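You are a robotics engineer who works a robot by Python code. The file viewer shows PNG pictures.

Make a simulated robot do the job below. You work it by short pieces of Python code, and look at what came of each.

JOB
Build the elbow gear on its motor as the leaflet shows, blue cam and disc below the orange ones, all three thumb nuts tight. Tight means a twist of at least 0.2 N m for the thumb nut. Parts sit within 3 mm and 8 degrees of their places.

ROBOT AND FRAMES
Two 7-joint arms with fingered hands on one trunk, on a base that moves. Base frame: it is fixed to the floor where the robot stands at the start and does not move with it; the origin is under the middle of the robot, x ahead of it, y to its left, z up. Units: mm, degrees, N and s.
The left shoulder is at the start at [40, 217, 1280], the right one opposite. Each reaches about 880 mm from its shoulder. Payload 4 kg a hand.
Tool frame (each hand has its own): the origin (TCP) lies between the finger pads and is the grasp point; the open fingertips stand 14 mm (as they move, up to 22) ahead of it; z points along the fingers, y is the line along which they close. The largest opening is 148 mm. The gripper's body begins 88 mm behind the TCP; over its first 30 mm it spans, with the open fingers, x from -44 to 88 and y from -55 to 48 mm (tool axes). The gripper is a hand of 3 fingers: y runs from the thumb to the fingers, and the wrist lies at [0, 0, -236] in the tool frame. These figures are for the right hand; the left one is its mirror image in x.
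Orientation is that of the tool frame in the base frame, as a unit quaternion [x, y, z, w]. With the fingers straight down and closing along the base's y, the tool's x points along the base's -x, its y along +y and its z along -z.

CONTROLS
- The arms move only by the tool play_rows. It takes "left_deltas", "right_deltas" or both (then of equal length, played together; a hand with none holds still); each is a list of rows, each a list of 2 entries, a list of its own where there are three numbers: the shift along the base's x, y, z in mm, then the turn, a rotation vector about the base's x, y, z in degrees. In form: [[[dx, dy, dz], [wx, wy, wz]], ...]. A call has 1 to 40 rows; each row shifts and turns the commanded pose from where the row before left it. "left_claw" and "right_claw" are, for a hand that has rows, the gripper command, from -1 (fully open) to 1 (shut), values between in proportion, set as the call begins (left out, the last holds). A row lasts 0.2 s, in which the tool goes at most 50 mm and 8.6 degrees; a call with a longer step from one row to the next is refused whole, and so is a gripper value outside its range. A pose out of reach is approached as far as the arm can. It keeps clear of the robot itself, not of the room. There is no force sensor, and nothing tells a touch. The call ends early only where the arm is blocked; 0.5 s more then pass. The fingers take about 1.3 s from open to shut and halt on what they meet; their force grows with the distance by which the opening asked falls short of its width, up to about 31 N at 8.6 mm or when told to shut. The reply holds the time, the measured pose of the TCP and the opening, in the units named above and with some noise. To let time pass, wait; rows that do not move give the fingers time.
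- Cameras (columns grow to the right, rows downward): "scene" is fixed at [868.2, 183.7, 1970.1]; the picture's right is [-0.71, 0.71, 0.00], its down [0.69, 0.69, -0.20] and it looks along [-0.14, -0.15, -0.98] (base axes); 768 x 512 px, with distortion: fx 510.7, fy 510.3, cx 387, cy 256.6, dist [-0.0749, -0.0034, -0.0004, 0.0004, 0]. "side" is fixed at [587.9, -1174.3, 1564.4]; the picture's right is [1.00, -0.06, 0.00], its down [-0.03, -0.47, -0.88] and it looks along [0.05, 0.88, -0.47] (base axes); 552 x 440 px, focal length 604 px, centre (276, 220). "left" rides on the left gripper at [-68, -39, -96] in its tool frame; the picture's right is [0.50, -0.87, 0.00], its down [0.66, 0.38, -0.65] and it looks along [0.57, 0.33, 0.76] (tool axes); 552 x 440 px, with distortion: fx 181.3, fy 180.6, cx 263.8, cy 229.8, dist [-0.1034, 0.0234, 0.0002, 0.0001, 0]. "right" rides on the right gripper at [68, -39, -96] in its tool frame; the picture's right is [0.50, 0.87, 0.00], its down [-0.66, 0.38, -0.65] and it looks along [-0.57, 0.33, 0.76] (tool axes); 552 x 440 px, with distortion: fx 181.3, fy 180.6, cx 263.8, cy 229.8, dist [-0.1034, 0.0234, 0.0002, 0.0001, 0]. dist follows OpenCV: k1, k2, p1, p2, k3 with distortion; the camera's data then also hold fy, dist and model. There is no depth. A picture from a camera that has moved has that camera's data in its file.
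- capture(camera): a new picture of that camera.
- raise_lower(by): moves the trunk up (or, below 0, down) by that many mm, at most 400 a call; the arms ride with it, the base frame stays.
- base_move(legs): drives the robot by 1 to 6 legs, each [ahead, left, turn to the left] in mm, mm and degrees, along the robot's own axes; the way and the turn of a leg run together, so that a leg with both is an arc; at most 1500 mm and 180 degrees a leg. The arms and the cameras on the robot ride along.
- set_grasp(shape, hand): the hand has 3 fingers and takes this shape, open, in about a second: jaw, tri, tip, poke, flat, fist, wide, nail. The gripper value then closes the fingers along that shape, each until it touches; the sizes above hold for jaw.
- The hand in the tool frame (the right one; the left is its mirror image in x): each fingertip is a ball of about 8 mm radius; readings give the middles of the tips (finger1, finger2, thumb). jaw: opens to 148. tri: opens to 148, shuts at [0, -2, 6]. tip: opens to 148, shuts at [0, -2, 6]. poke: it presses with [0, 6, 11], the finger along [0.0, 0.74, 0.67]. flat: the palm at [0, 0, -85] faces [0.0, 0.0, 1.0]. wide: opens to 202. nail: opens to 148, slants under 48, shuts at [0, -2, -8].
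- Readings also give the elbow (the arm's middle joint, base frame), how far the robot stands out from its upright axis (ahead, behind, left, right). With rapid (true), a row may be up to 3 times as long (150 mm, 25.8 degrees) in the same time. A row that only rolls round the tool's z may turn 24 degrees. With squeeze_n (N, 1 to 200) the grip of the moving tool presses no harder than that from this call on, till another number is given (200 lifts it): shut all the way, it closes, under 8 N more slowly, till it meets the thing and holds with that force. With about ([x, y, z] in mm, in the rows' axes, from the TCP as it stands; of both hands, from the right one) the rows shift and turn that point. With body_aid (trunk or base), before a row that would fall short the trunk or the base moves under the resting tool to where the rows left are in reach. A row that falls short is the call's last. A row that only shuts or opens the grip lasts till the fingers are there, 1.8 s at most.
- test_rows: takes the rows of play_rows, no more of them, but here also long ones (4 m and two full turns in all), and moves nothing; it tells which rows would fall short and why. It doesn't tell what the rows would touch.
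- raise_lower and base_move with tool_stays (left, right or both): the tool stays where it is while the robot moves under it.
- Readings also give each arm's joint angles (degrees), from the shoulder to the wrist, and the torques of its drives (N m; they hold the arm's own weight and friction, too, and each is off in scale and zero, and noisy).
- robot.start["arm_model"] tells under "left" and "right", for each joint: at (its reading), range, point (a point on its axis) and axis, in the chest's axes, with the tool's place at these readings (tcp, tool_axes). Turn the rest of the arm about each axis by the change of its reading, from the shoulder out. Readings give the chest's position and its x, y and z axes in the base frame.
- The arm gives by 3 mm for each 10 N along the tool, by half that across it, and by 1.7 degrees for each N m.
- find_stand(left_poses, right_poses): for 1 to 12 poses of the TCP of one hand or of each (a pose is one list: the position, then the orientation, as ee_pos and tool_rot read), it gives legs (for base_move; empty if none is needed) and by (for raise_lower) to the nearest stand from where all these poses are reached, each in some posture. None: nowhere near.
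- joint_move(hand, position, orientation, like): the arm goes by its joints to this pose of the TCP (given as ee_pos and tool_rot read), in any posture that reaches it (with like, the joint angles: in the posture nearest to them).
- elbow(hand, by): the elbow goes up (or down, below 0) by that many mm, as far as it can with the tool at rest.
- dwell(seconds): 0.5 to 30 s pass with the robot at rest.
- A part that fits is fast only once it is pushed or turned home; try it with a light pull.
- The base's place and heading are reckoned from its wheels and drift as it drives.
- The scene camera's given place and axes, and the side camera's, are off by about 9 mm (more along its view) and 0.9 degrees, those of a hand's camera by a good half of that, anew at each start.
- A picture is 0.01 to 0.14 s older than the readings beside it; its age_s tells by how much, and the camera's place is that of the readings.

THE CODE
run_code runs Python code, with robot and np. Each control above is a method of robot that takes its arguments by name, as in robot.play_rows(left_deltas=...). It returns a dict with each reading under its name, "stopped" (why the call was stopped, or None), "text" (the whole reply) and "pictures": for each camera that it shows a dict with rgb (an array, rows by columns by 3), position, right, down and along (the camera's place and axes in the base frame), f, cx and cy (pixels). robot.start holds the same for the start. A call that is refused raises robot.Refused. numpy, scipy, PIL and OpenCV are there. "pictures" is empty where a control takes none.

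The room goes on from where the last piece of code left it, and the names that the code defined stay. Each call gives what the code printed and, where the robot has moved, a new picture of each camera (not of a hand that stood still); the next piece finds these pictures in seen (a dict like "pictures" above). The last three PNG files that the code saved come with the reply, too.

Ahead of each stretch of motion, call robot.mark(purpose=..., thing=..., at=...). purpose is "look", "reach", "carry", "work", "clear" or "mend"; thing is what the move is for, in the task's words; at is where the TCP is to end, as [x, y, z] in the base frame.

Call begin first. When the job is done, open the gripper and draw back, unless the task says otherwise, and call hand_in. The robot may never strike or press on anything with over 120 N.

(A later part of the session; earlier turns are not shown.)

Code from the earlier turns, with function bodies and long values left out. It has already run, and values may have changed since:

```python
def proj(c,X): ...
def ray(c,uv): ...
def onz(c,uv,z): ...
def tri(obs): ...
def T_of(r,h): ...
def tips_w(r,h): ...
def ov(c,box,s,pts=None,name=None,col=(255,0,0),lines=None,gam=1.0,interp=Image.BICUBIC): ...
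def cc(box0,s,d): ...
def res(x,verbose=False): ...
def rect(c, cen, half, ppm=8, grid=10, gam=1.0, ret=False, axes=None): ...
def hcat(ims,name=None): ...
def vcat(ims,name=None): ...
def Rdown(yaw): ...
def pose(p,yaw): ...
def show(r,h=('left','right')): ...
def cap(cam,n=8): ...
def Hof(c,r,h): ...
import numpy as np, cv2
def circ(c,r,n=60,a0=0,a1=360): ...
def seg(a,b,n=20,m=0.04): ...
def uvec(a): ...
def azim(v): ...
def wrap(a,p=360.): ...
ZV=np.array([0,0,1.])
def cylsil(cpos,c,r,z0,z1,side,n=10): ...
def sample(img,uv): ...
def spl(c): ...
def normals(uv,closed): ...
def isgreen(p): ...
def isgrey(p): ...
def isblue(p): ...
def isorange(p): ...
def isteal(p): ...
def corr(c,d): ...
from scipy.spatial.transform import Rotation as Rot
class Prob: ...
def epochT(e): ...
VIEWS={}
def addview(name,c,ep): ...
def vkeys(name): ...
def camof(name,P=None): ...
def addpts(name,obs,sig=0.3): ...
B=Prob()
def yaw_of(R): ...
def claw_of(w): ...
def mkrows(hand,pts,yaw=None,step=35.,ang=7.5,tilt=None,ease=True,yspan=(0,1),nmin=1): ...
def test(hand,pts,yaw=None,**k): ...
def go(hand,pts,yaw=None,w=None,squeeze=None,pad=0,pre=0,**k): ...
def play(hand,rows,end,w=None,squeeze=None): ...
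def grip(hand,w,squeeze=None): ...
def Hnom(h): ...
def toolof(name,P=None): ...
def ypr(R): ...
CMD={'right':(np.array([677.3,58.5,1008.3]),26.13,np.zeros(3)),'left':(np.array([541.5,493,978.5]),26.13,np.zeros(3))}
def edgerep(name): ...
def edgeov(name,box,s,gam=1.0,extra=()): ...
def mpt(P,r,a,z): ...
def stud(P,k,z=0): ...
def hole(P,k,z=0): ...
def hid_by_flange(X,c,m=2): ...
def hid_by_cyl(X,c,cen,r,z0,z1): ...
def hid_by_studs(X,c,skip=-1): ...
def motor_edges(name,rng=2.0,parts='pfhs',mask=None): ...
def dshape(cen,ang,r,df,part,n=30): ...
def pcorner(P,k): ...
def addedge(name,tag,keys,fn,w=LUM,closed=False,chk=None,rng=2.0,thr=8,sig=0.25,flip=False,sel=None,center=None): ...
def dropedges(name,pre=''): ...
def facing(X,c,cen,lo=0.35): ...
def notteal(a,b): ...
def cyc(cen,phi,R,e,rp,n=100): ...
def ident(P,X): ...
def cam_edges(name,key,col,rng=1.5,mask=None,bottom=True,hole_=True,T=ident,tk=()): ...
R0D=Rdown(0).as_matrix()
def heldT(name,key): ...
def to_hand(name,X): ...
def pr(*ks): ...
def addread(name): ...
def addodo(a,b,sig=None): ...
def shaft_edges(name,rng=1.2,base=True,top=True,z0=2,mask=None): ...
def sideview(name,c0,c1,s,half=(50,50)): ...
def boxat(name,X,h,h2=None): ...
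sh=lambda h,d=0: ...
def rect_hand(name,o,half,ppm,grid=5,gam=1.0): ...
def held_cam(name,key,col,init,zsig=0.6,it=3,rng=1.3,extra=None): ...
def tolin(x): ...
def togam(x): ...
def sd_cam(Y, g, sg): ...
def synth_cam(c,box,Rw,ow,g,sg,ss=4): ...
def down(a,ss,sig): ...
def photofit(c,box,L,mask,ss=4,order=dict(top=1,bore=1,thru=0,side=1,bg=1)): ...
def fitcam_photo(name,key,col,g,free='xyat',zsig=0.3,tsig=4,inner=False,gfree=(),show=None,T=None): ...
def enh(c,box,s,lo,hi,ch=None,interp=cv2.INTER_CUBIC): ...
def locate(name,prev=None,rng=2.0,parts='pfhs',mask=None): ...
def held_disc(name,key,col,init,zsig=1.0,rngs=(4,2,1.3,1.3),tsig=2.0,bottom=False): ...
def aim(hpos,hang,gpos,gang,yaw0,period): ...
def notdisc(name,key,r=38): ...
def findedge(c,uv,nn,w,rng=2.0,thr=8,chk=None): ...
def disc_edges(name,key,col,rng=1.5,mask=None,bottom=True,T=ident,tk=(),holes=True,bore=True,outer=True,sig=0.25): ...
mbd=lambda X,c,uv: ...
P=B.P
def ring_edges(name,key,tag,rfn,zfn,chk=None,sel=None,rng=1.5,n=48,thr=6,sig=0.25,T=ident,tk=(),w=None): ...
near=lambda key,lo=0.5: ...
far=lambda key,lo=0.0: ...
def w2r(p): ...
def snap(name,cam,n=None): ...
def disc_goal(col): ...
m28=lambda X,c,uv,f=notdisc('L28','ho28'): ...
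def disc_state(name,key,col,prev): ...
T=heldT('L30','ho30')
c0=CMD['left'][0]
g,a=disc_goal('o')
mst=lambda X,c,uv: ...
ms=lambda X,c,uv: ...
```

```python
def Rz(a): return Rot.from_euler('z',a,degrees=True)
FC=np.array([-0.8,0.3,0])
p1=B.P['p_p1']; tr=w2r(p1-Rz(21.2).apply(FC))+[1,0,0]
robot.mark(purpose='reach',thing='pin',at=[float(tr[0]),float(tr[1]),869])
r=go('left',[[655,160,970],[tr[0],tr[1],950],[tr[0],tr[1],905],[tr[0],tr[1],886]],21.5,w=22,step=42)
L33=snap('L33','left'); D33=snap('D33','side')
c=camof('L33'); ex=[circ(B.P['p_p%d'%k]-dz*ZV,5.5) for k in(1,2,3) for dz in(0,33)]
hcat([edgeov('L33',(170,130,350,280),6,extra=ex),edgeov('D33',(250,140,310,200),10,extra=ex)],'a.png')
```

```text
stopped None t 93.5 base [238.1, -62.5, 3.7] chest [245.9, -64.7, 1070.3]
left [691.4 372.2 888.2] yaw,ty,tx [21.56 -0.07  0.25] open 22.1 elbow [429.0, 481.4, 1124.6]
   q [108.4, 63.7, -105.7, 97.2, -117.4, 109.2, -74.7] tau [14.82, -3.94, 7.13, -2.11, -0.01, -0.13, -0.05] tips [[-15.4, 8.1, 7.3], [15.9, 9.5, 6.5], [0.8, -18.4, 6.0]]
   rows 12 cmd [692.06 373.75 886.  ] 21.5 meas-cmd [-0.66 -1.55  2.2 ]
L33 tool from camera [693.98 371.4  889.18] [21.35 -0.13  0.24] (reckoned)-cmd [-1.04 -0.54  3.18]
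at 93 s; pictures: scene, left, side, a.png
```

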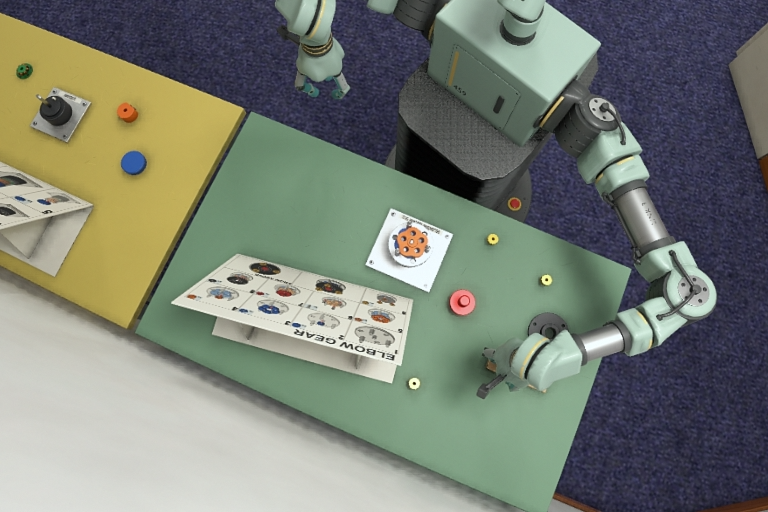

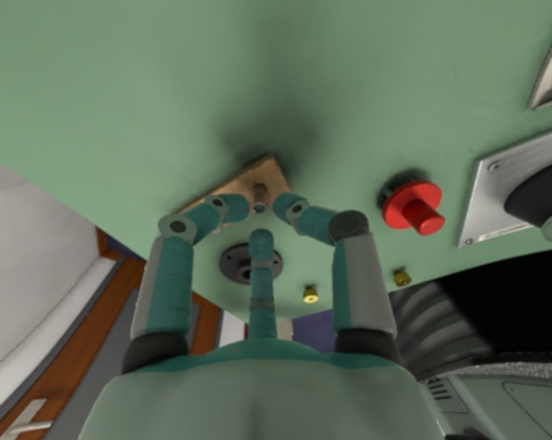

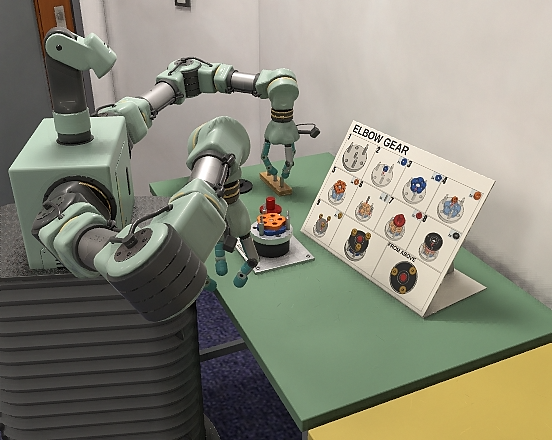

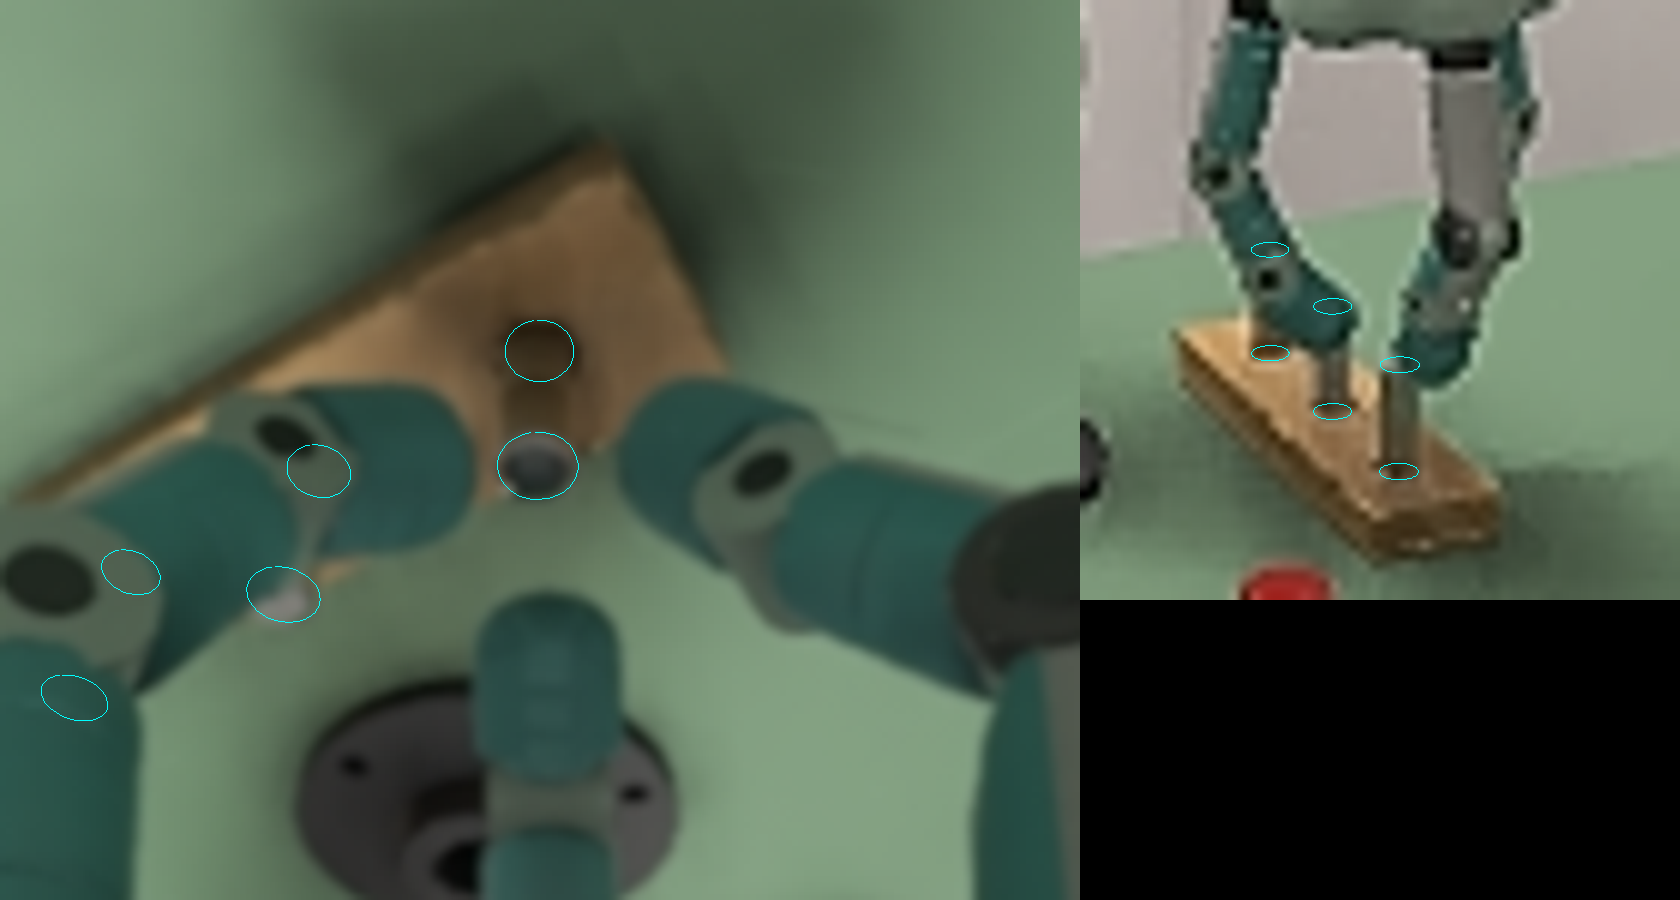

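```python
lib13=r'''
def sphere_sil(c,X,rho,n=48):
    v=X-c['position']; L=np.linalg.norm(v); v=v/L; a=np.cross(v,c['down']); a/=np.linalg.norm(a); b=np.cross(v,a)
    t=np.linspace(0,2*np.pi,n,endpoint=False)[:,None]
    return X-v*rho**2/L+rho*np.sqrt(1-(rho/L)**2)*(np.cos(t)*a+np.sin(t)*b)
def tips_hand(name):
    c=VIEWS[name]; return np.array(c['read'][c['cam']+'_fingertips'])@R0D.T
def tip_edges(name,key,rng=2.0):
    th=tips_hand(name)
    for k in range(3):
        def cen(P,k=k):
            p,R=toolof(name,P); return p+R@R0D.T@(th[k]+P[key][:3])
        inward=np.r_[-th[k][:2]/np.linalg.norm(th[k][:2]),0]*0.8-0.6*ZV
        def sel(X,c,uv,cen=cen,inward=inward):
            p,R=toolof(name); return (X-cen(B.P))@(R@R0D.T@inward)/B.P[key][3]>0.1
        addedge(name,key+str(k),[key],lambda P,c,cen=cen:sphere_sil(c,cen(P),P[key][3]),None,True,lambda a,b:isteal(a)&~isteal(b),rng,4,0.3,sel=sel,center=lambda P,X,cen=cen:cen(P))
'''
open('lib13.py','w').write(lib13); exec(lib13)
ims=[]
for n in('L33','L26','R18'):
    B.par('tp',[0,0,0,9])
    for it in range(3): tip_edges(n,'tp'); B.solve(['tp'],only=lambda k:k[0]=='e' and k[1]==n)
    print(n,B.P['tp'],B.sd['tp']); ims.append(edgeov(n,(205,180,320,265),5) if n!='L26' else edgeov(n,(170,160,350,290),3)); dropedges(n,'tp')
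hcat(ims,'a.png')
c=camof('L33'); X=onz(c,[(170+536/6,130+466/6)],868)[0]; print(X,to_hand('L33',X))
```

```text
L33 [10.57 -6.85 18.54  8.67] [0.42 0.25 0.69 0.04]
L26 [ 3.13 -2.66  7.56  9.96] [0.26 0.18 0.45 0.11]
R18 [-7.93 -3.29 11.9   9.28] [0.34 0.19 0.54 0.05]
[693.26 372.17 868.  ] [ -0.47   0.92 -21.18]
at 93 s; pictures: a.png
```

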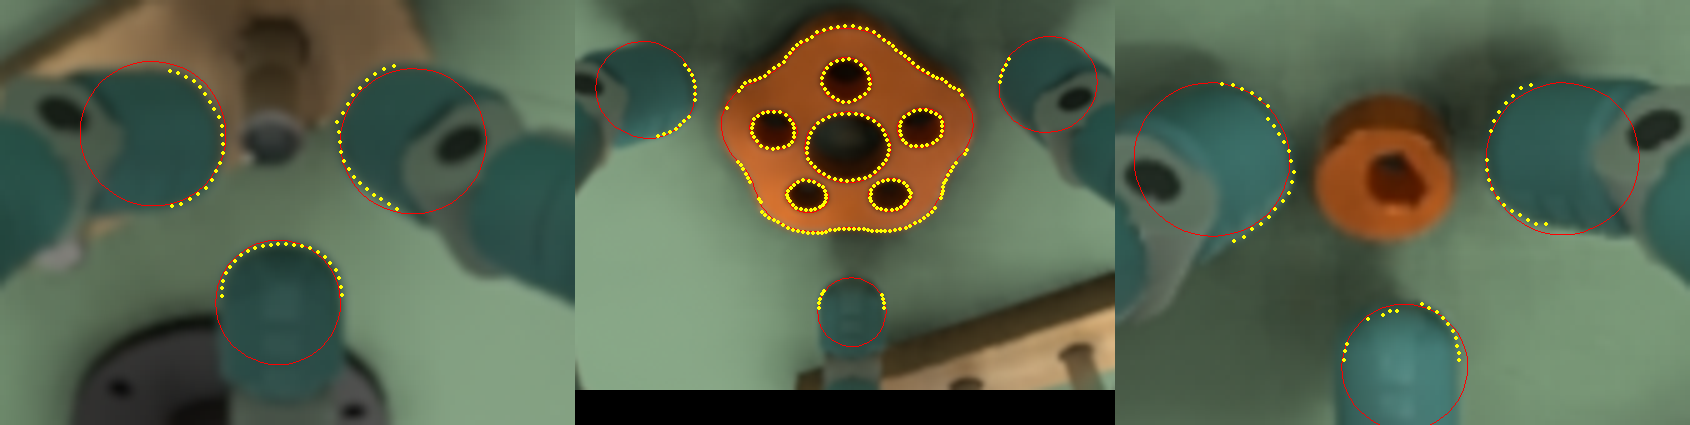

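```python
def tip_edges(name,key,rng=2.0):
    th=tips_hand(name)
    for k in range(3):
        rad=np.r_[th[k][:2]/np.linalg.norm(th[k][:2]),0]
        def cen(P,k=k,rad=rad):
            p,R=toolof(name,P); return p+R@R0D.T@(th[k]+np.r_[P[key][:2],0]+rad*P[key][2])
        inward=-rad*0.9-0.43*ZV
        def sel(X,c,uv,cen=cen,inward=inward):
            p,R=toolof(name); return (X-cen(B.P))@(R@R0D.T@inward)/B.P[key][3]>0.3
        addedge(name,key+str(k),[key],lambda P,c,cen=cen:sphere_sil(c,cen(P),P[key][3]),None,True,lambda a,b:isteal(a)&~isteal(b),rng,4,0.3,sel=sel,center=lambda P,X,cen=cen:cen(P))
for n in('L33','L26','L32','R18','R3','R24','R10'):
    B.par('tp',[0,0,1,10])
    for it in range(3): tip_edges(n,'tp',2.5); B.solve(['tp'],only=lambda k:k[0]=='e' and k[1]==n)
    th=tips_hand(n); print(n,B.P['tp'],B.sd['tp'],'tips mean',th.mean(0),'centre',th.mean(0)[:2]+B.P['tp'][:2]); dropedges(n,'tp')
```

```text
L33 [-1.91  0.58  4.38 10.99] [0.09 0.07 0.23 0.17] tips mean [-0.43 -0.27 -6.6 ] centre [-2.34  0.31]
L26 [-0.88  0.93  1.72 10.12] [615.83 347.5  707.11   0.32] tips mean [-0.1  -0.43 -5.97] centre [-0.98  0.5 ]
L32 [-1.31 -0.3   1.59  9.95] [0.11 0.09 0.26 0.18] tips mean [-0.43  0.27 -6.  ] centre [-1.74 -0.03]
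R18 [ 0.97  1.57  3.36 10.57] [0.11 0.08 0.25 0.18] tips mean [ 0.33 -0.37 -6.27] centre [1.31 1.2 ]
R3 [ 1.06  0.16  3.32 10.78] [0.09 0.07 0.23 0.17] tips mean [-0.37  0.27 -5.97] centre [0.7  0.43]
R24 [ 0.49  0.6   2.92 10.38] [0.1  0.07 0.23 0.17] tips mean [ 0.   -0.43 -6.07] centre [0.49 0.17]
R10 [ 0.18  0.45  2.09 10.06] [0.09 0.07 0.23 0.17] tips mean [ 0.17 -0.4  -6.07] centre [0.35 0.05]
at 93 s; pictures: none, as the robot has not moved
```

```python
c0=CMD['left'][0]; FC=np.array([-2.0,0.5,0])
r=go('left',[[c0[0]+1.6,c0[1]+0.9,880],[c0[0]+1.6,c0[1]+0.9,867.2]],step=8)
L34=snap('L34','left'); D34=snap('D34','side'); addodo('L33','L34'); B.solve(['v_L33','v_L34'])
print(toolof('L33')[0],toolof('L34')[0])
hcat([ov(L34,(235,185,290,250),12,gam=0.7),rect_hand('L34',[-2,0.5,868-toolof('L34')[0][2]],12,26,2,gam=0.7)],'a.png')
```

```text
stopped None t 94.7 base [238.1, -62.5, 3.7] chest [245.9, -64.7, 1070.3]
left [691.8 373.3 869.4] yaw,ty,tx [21.56 -0.09  0.13] open 22.1 elbow [430.8, 476.6, 1113.6]
   q [105.8, 63.9, -105.5, 97.4, -117.4, 106.5, -73.3] tau [14.77, -3.32, 7.12, -1.7, -0.05, -0.17, -0.05] tips [[-15.4, 8.1, 7.3], [15.9, 9.5, 6.5], [0.8, -18.4, 6.0]]
   rows 4 cmd [693.66 374.65 867.2 ] 21.5 meas-cmd [-1.86 -1.35  2.2 ]
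L34 tool from camera [693.7  372.12 870.55] [21.4  -0.14  0.24] (reckoned)-cmd [-2.92 -0.71  3.35]
[693.56 370.92 888.75] [694.76 371.82 869.97]
at 95 s; pictures: scene, left, side, a.png
```

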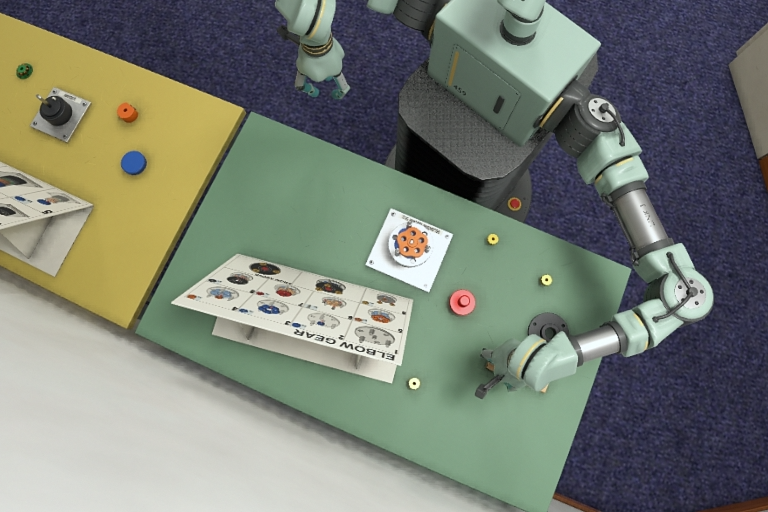

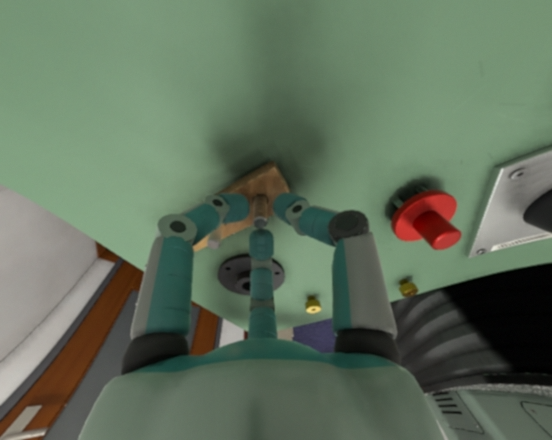

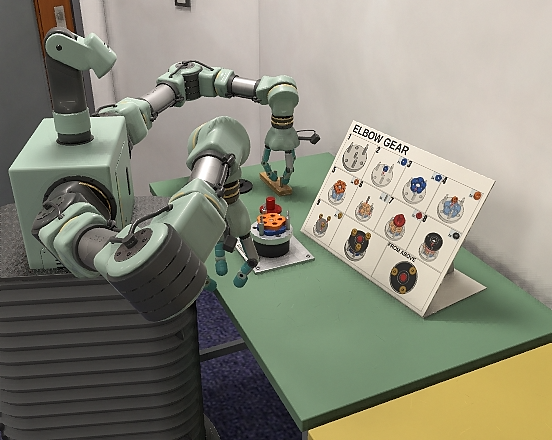

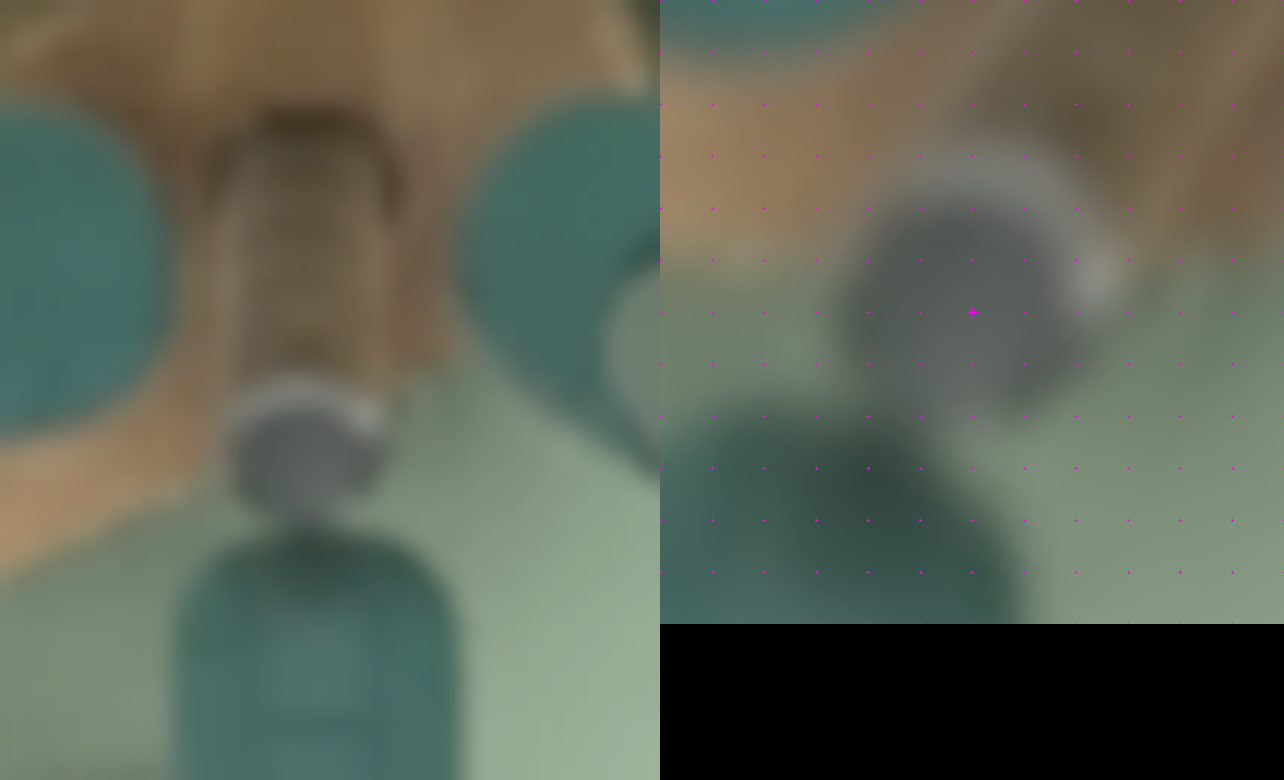

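```python
r=grip('left',0,7.5)
L35=snap('L35','left'); D35=snap('D35','side')
hcat([ov(L34,(235,185,290,250),10,gam=0.7),ov(L35,(235,185,290,250),10,gam=0.7),ov(D35,(262,150,302,200),13,gam=0.8)],'a.png')
```

```text
stopped None t 96.2 base [238.1, -62.5, 3.7] chest [245.9, -64.7, 1070.3]
left [692.2 372.8 869.1] yaw,ty,tx [21.56 -0.07  0.25] open 7.6 elbow [430.5, 480.7, 1113.8]
   q [105.8, 63.9, -105.4, 97.3, -117.4, 106.4, -73.3] tau [15.45, -2.74, 7.04, -1.53, -0.06, -0.08, -0.09] tips [[-8.4, 4.8, 5.1], [10.6, 5.9, 5.2], [-0.3, -10.4, 6.0]]
   rows 1 cmd [693.66 374.65 867.2 ] 21.5 meas-cmd [-1.46 -1.85  1.9 ]
L35 tool from camera [694.1  371.66 870.36] [21.38 -0.14  0.24] (reckoned)-cmd [-2.52 -1.18  3.16]
at 96 s; pictures: scene, left, side, a.png
```

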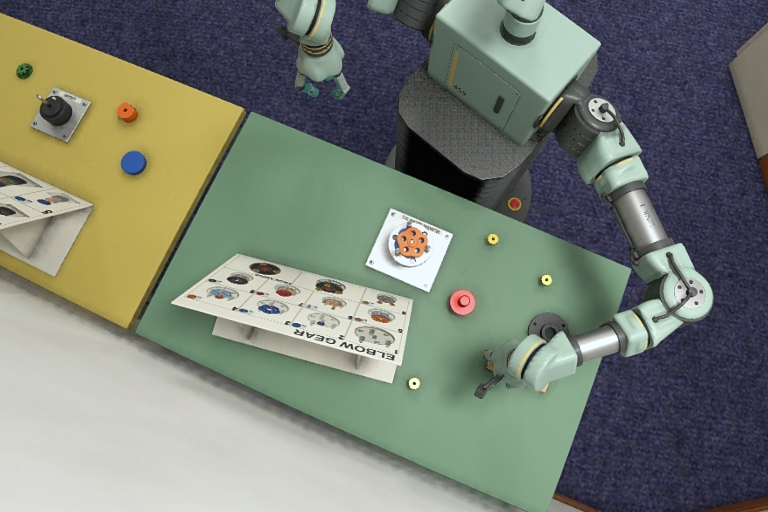

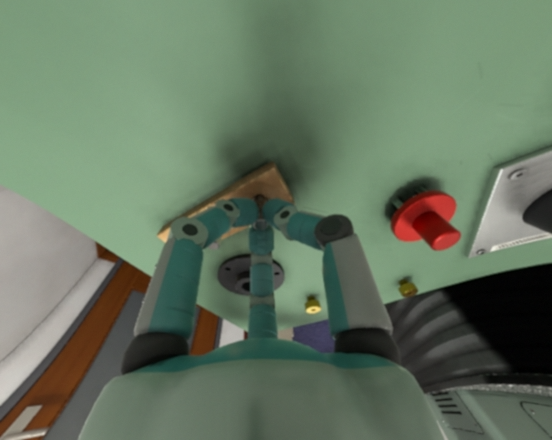

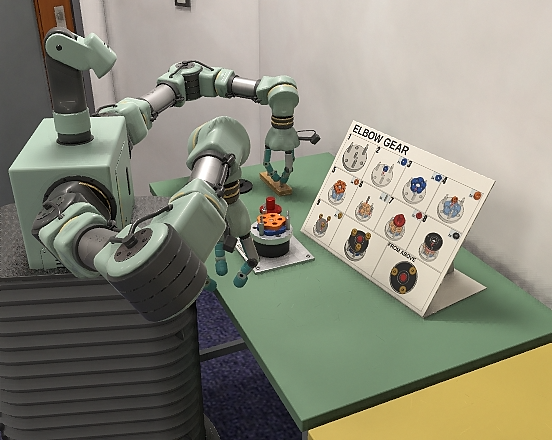

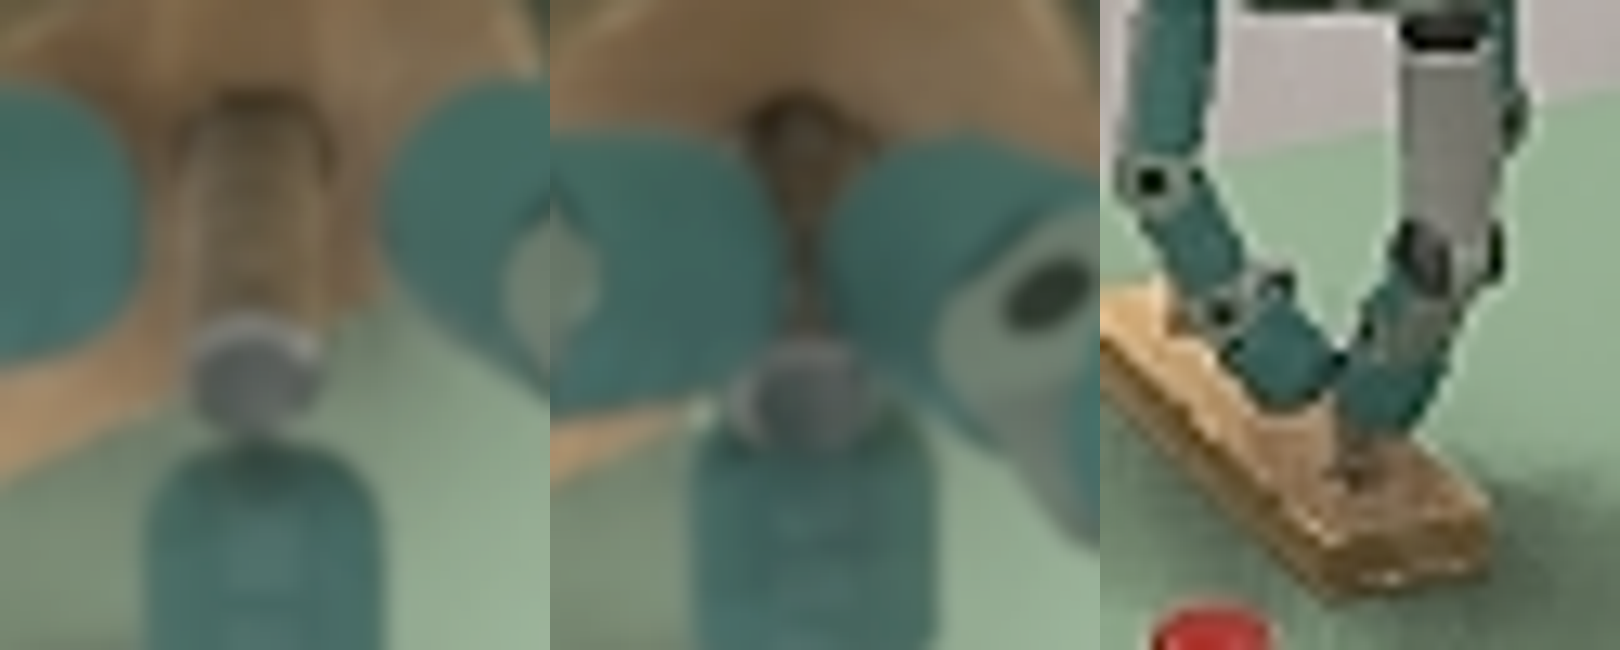

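```python
h0=hole(B.P,0); tr=w2r(h0-Rz(-38.8).apply([-2.8,1,0]))
robot.mark(purpose='carry',thing='pin',at=[float(tr[0]),float(tr[1]),918])
c0=CMD['left'][0]
r=go('left',[[c0[0],c0[1],905]],step=9)
L36=snap('L36','left'); D36=snap('D36','side'); R36=snap('R36','right')
hcat([ov(L35,(235,175,290,240),10,gam=0.7),ov(L36,(235,175,290,240),10,gam=0.7),ov(D36,(262,140,302,200),11,gam=0.8)],'a.png')
```

```text
stopped None t 97.8 base [238.1, -62.5, 3.7] chest [245.9, -64.8, 1070.3]
left [691.4 373.9 906.4] yaw,ty,tx [21.56 -0.09  0.13] open 7.6 elbow [432.7, 474.8, 1129.5]
   q [110.7, 63.3, -105.6, 96.3, -117.5, 112.0, -76.6] tau [15.97, -4.37, 6.92, -2.22, -0.04, 0.01, -0.14] tips [[-8.4, 4.8, 5.1], [10.6, 5.9, 5.2], [-0.3, -10.4, 6.0]]
   rows 6 cmd [693.66 374.65 905.  ] 21.5 meas-cmd [-2.26 -0.75  1.4 ]
L36 tool from camera [693.87 370.95 907.07] [21.31 -0.12  0.12] (reckoned)-cmd [-2.74 -1.89  2.07]
R36 tool from camera [ 546.65 -308.09  989.92] [69.1   0.39  0.17] (reckoned)-cmd [-1.49 -1.05 -1.08]
at 98 s; pictures: scene, left, side, a.png
```

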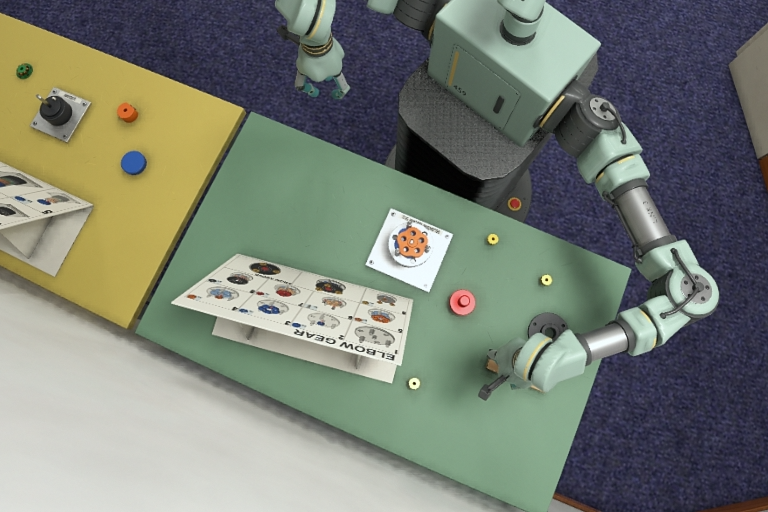

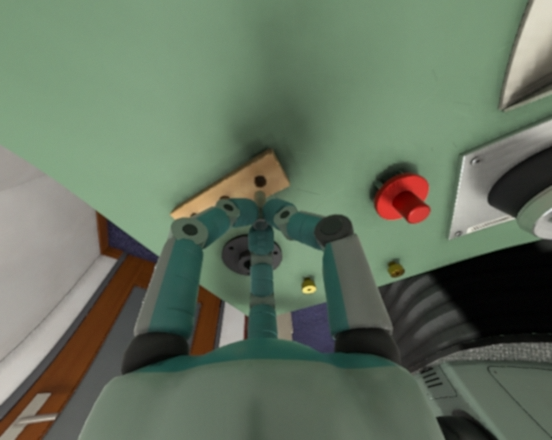

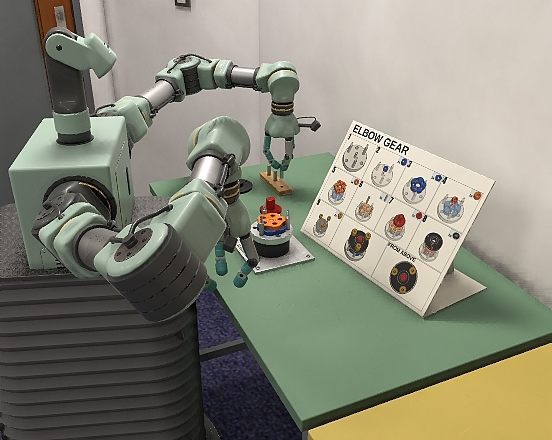

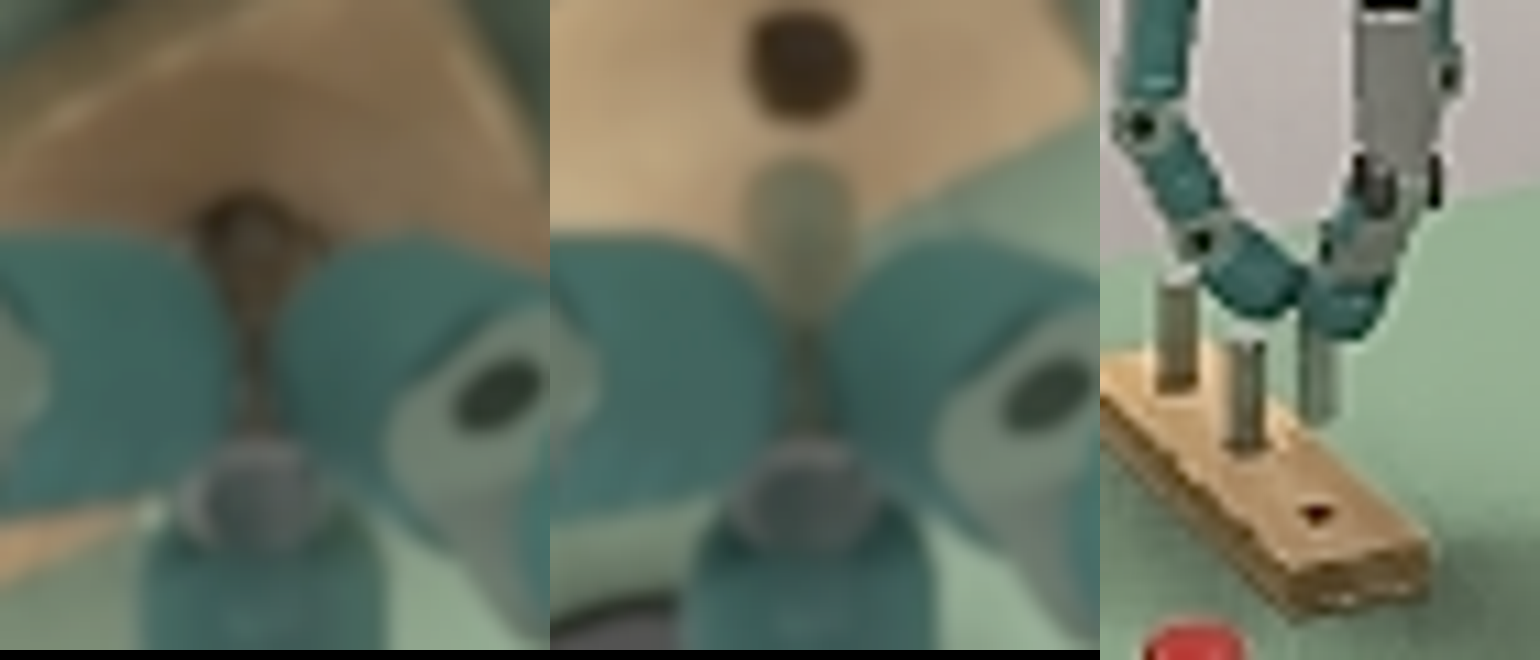

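```python
c0=CMD['left'][0]; print(tr)
r=go('left',[[c0[0]-5,c0[1]-20,975],[660,120,1005],[tr[0]+1.5,tr[1],1005],[tr[0]+1.5,tr[1],950]],-38.5,step=42)
L37=snap('L37','left'); D37=snap('D37','side'); R37=snap('R37','right')
locate('L37',rng=3,mask=mst); edgerep('L37')
def fix_right(name):
    B.solve(['v_'+name])
    for it in range(3): motor_edges(name,2.0 if it==0 else 1.3,'pf',mask=lambda X,c,uv:(uv[:,0]>182)&mst(X,c,uv)); B.solve(['v_'+name])
fix_right('R37')
p,R=toolof('L37'); A=R@R0D.T; ex=[circ(p+A@[-2.8,1,z],5.5) for z in(-2,-44)]
hcat([edgeov('L37',(215,150,305,250),8,extra=ex,gam=0.8),edgeov('D37',(255,185,300,245),13,extra=ex)],'a.png')
edgeov('R37',(175,280,235,345),12,extra=ex).save('b.png')
```

```text
[661.15  12.78   0.  ]
stopped None t 101.2 base [238.1, -62.5, 3.7] chest [246.0, -65.4, 1070.7]
left [661.8  10.9 951.7] yaw,ty,tx [-38.54  -0.07  -0.15] open 7.6 elbow [592.2, 286.2, 1184.2]
   q [109.2, 22.2, -92.3, 108.4, -106.4, 108.1, -80.7] tau [18.63, 0.12, 6.6, -2.55, -0.09, -0.09, -0.11] tips [[-8.4, 4.8, 5.1], [10.6, 5.9, 5.2], [-0.3, -10.4, 6.0]]
   rows 14 cmd [662.65  12.78 950.  ] -38.5 meas-cmd [-0.85 -1.88  1.7 ]
L37 tool from camera [662.71   9.85 953.26] [-38.83  -0.07  -0.16] (reckoned)-cmd [-0.97 -1.28  3.26]
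R37 tool from camera [ 547.46 -311.35  990.29] [69.08  0.34  0.01] (reckoned)-cmd [-0.67 -4.31 -0.71]
L37 tool [662.47   8.71 952.18] [-38.81  -0.01  -0.24] -cmd [-0.18 -4.08  2.18] sd [0.17 0.18 0.16]
L37 pl0:50 +0.03/0.09 pl1:33 -0.09/0.07 pl3:38 +0.03/0.11 fl:36 -0.12/0.47 h0:11 +0.00/0.21 s2-1:10 -0.02/0.16
at 101 s; pictures: scene, left, side, a.png, b.png
```

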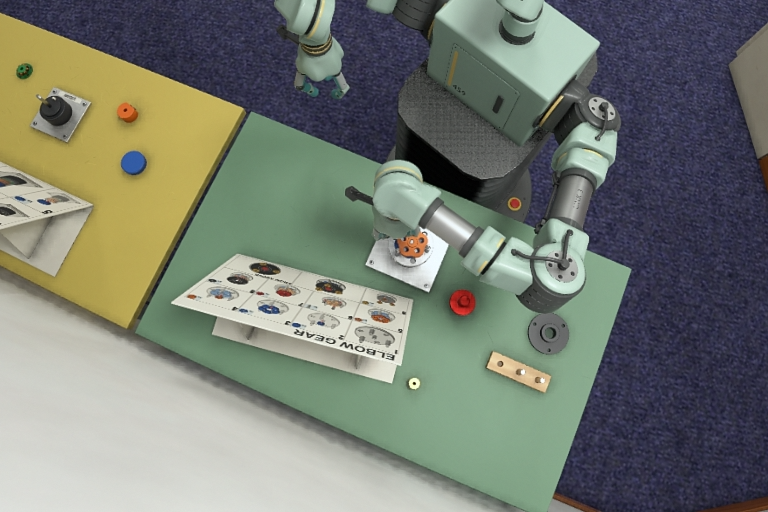

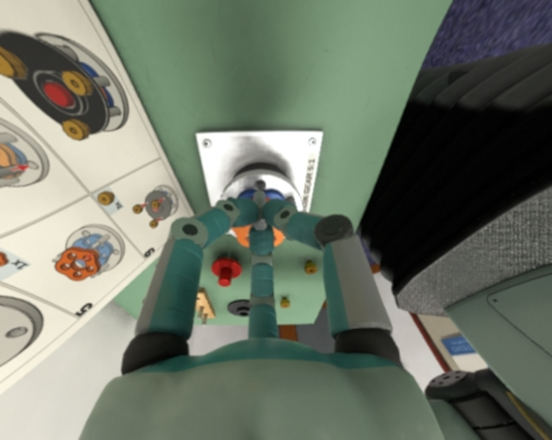

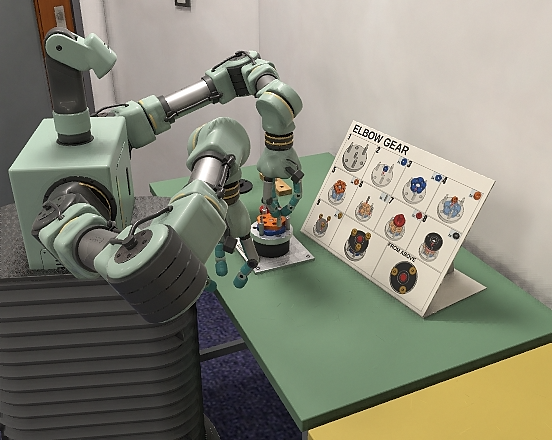

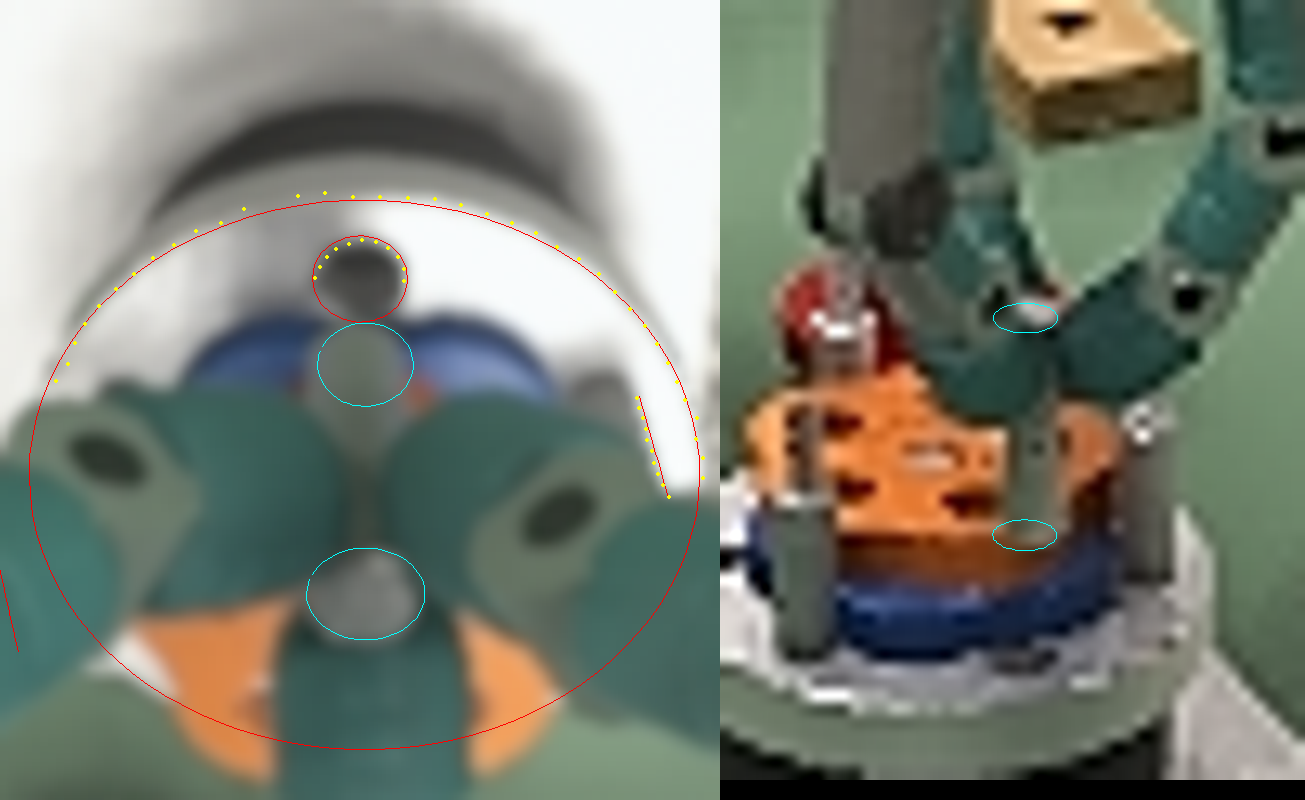

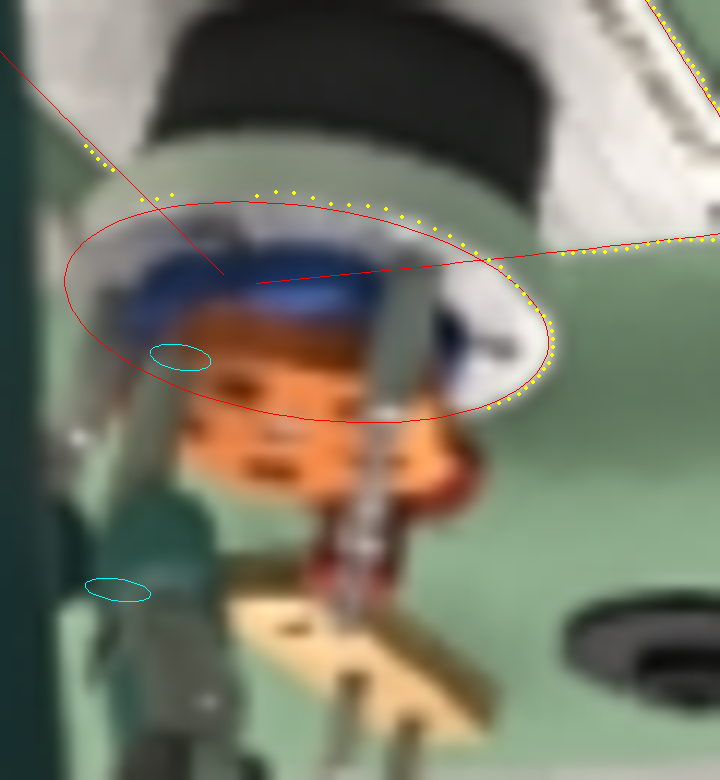

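```python
c0=CMD['left'][0]; o=uvec(-68.8)*0.7
r=go('left',[[c0[0]-1.8+o[0],c0[1]+3.1+o[1],947],[c0[0]-1.8+o[0],c0[1]+3.1+o[1],940],[c0[0]-1.8+o[0],c0[1]+3.1+o[1],926]],step=5)
L38=snap('L38','left',40); D38=snap('D38','side')
locate('L38',rng=3,mask=mst)
def pin_ov(name,top,bot,L=42.5):
    p,R=toolof(name); A=R@R0D.T; t=p+A@np.array(top,float); b=p+A@np.r_[bot[:2],top[2]-L]
    return t,b,[circ(t,4.5),circ(t-ZV,5.5),circ(b+ZV,5.5)]
t,b,ex=pin_ov('L38',[-2.05,0.55,-0.9],[-1.4,1.6]); print(t,b,hole(P,0)[:2]-b[:2],hole(P,0)[:2]-t[:2])
hcat([ov(L38,(240,178,282,238),12,gam=0.7),edgeov('L38',(240,178,282,238),12,extra=ex,gam=0.7),edgeov('D38',(262,205,294,245),18,extra=ex[:1]+[circ(hole(P,0,P['zm'][0]),6.3)])],'a.png')
```

```text
stopped None t 103.6 base [238.1, -62.5, 3.7] chest [246.1, -65.3, 1070.7]
left [659.5  13.8 929.2] yaw,ty,tx [-38.43  -0.03  -0.25] open 8.2 elbow [594.9, 287.3, 1170.4]
   q [106.7, 22.8, -93.2, 110.6, -108.2, 106.0, -78.4] tau [18.76, 0.63, 6.68, -2.25, -0.05, -0.04, -0.07] tips [[-9.8, 5.2, 4.7], [9.8, 6.3, 5.0], [-0.3, -10.4, 6.0]]
   rows 7 cmd [661.1   15.23 926.  ] -38.5 meas-cmd [-1.6  -1.43  3.2 ]
L38 tool from camera [660.58  11.63 929.53] [-38.74  -0.06  -0.03] (reckoned)-cmd [-1.56 -1.96  3.53]
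L38 tool [660.37  11.31 928.75] [-38.73   0.03  -0.24] -cmd [-0.73 -3.92  2.75] sd [0.17 0.15 0.13]
[659.11  13.02 927.85] [660.26  13.26 885.34] [0.38 0.41] [1.52 0.65]
at 104 s; pictures: scene, left, side, a.png
```

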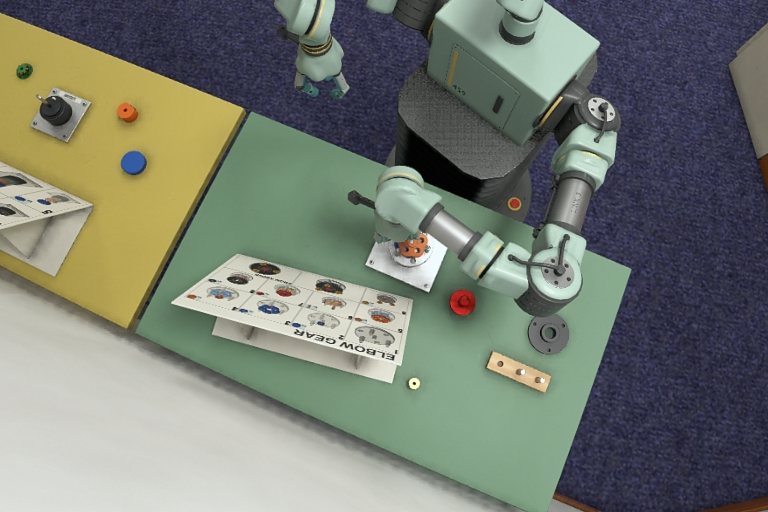

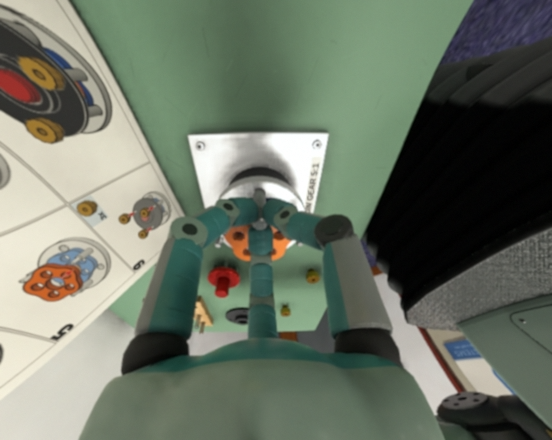

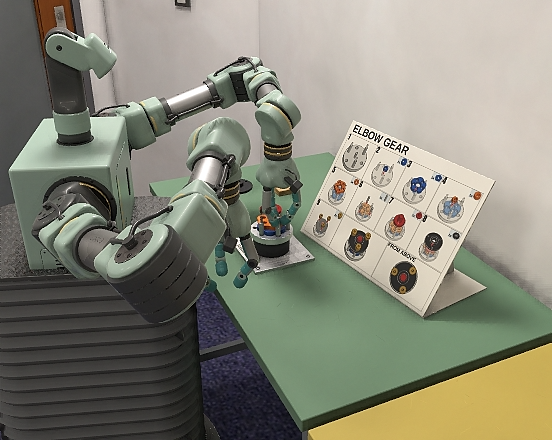

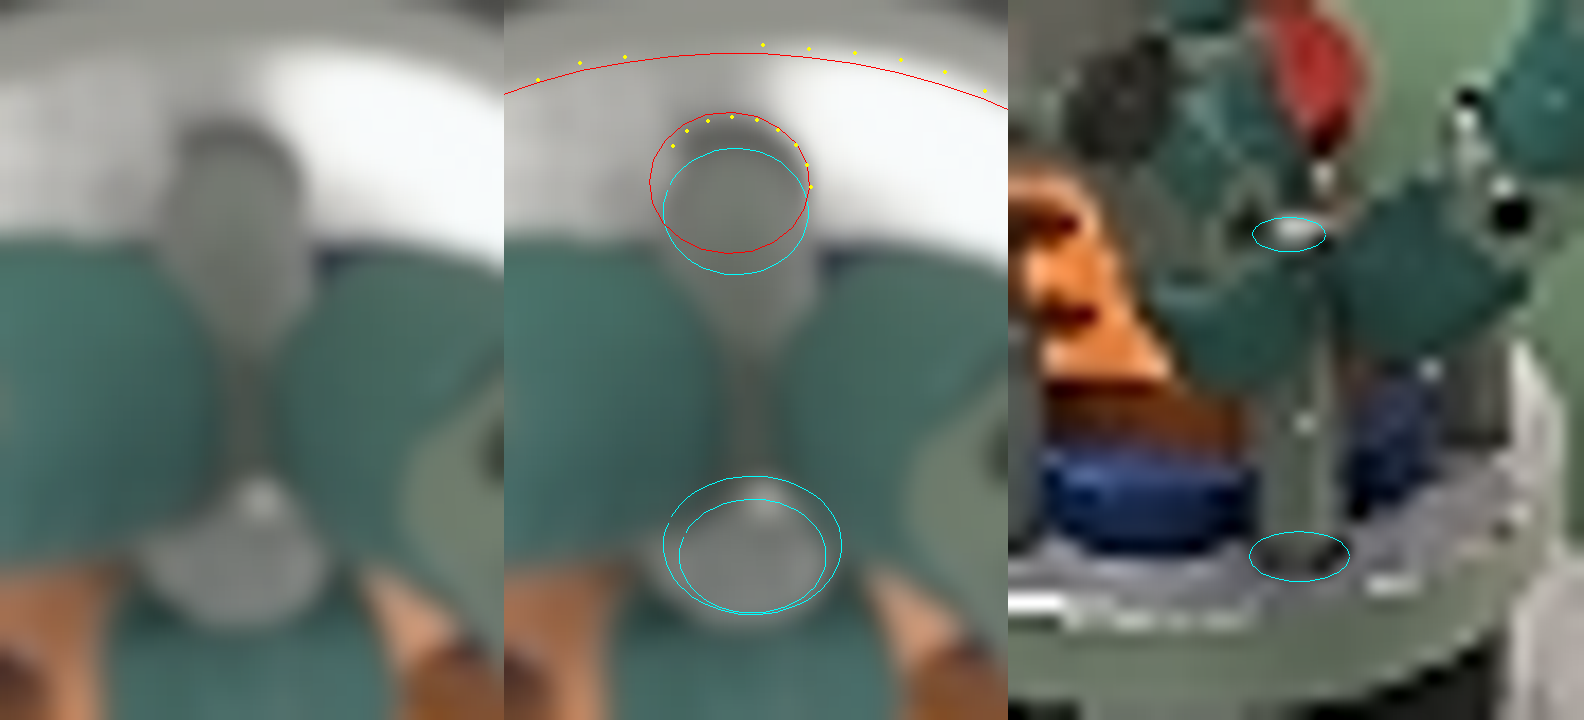

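```python
c0=CMD['left'][0]
r=go('left',[[c0[0]+0.5,c0[1]+0.4,924.5],[c0[0]+0.6,c0[1]+0.5,922],[c0[0]+0.7,c0[1]+0.5,916.2]],step=2)
L39=snap('L39','left',30); D39=snap('D39','side')
locate('L39',rng=3,mask=mst)
t,b,ex=pin_ov('L39',[-2.05,0.55,-0.9],[-1.4,1.6]); print(t,b,hole(P,0)[:2]-b[:2],hole(P,0)[:2]-t[:2])
hcat([ov(L38,(240,178,282,238),12,gam=0.7),edgeov('L39',(240,178,282,238),12,extra=ex[:1],gam=0.7),edgeov('D39',(262,205,294,245),18,extra=ex[:1]+[circ(hole(P,0,P['zm'][0]),6.3)])],'a.png')
```

```text
stopped None t 105.3 base [238.1, -62.5, 3.7] chest [246.1, -65.3, 1070.7]
left [660.4  14.9 918.4] yaw,ty,tx [-38.43  -0.07  -0.15] open 8.5 elbow [594.8, 290.6, 1162.1]
   q [105.7, 23.0, -93.8, 111.1, -109.1, 105.2, -77.9] tau [18.37, 0.67, 6.26, -2.25, -0.06, 0.0, -0.07] tips [[-10.0, 5.8, 6.0], [11.3, 6.2, 5.0], [-0.4, -9.4, 4.6]]
   rows 7 cmd [661.8   15.73 916.2 ] -38.5 meas-cmd [-1.4  -0.83  2.2 ]
L39 tool from camera [661.19  15.7  920.24] [-38.75  -0.04  -0.11] (reckoned)-cmd [-1.68  1.61  4.04]
L39 tool [660.84  12.85 918.78] [-38.72  -0.02  -0.28] -cmd [-0.96 -2.88  2.58] sd [0.16 0.15 0.12]
[659.59  14.55 917.87] [660.77  14.76 875.37] [-0.13 -1.09] [ 1.05 -0.88]
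at 105 s; pictures: scene, left, side, a.png
```

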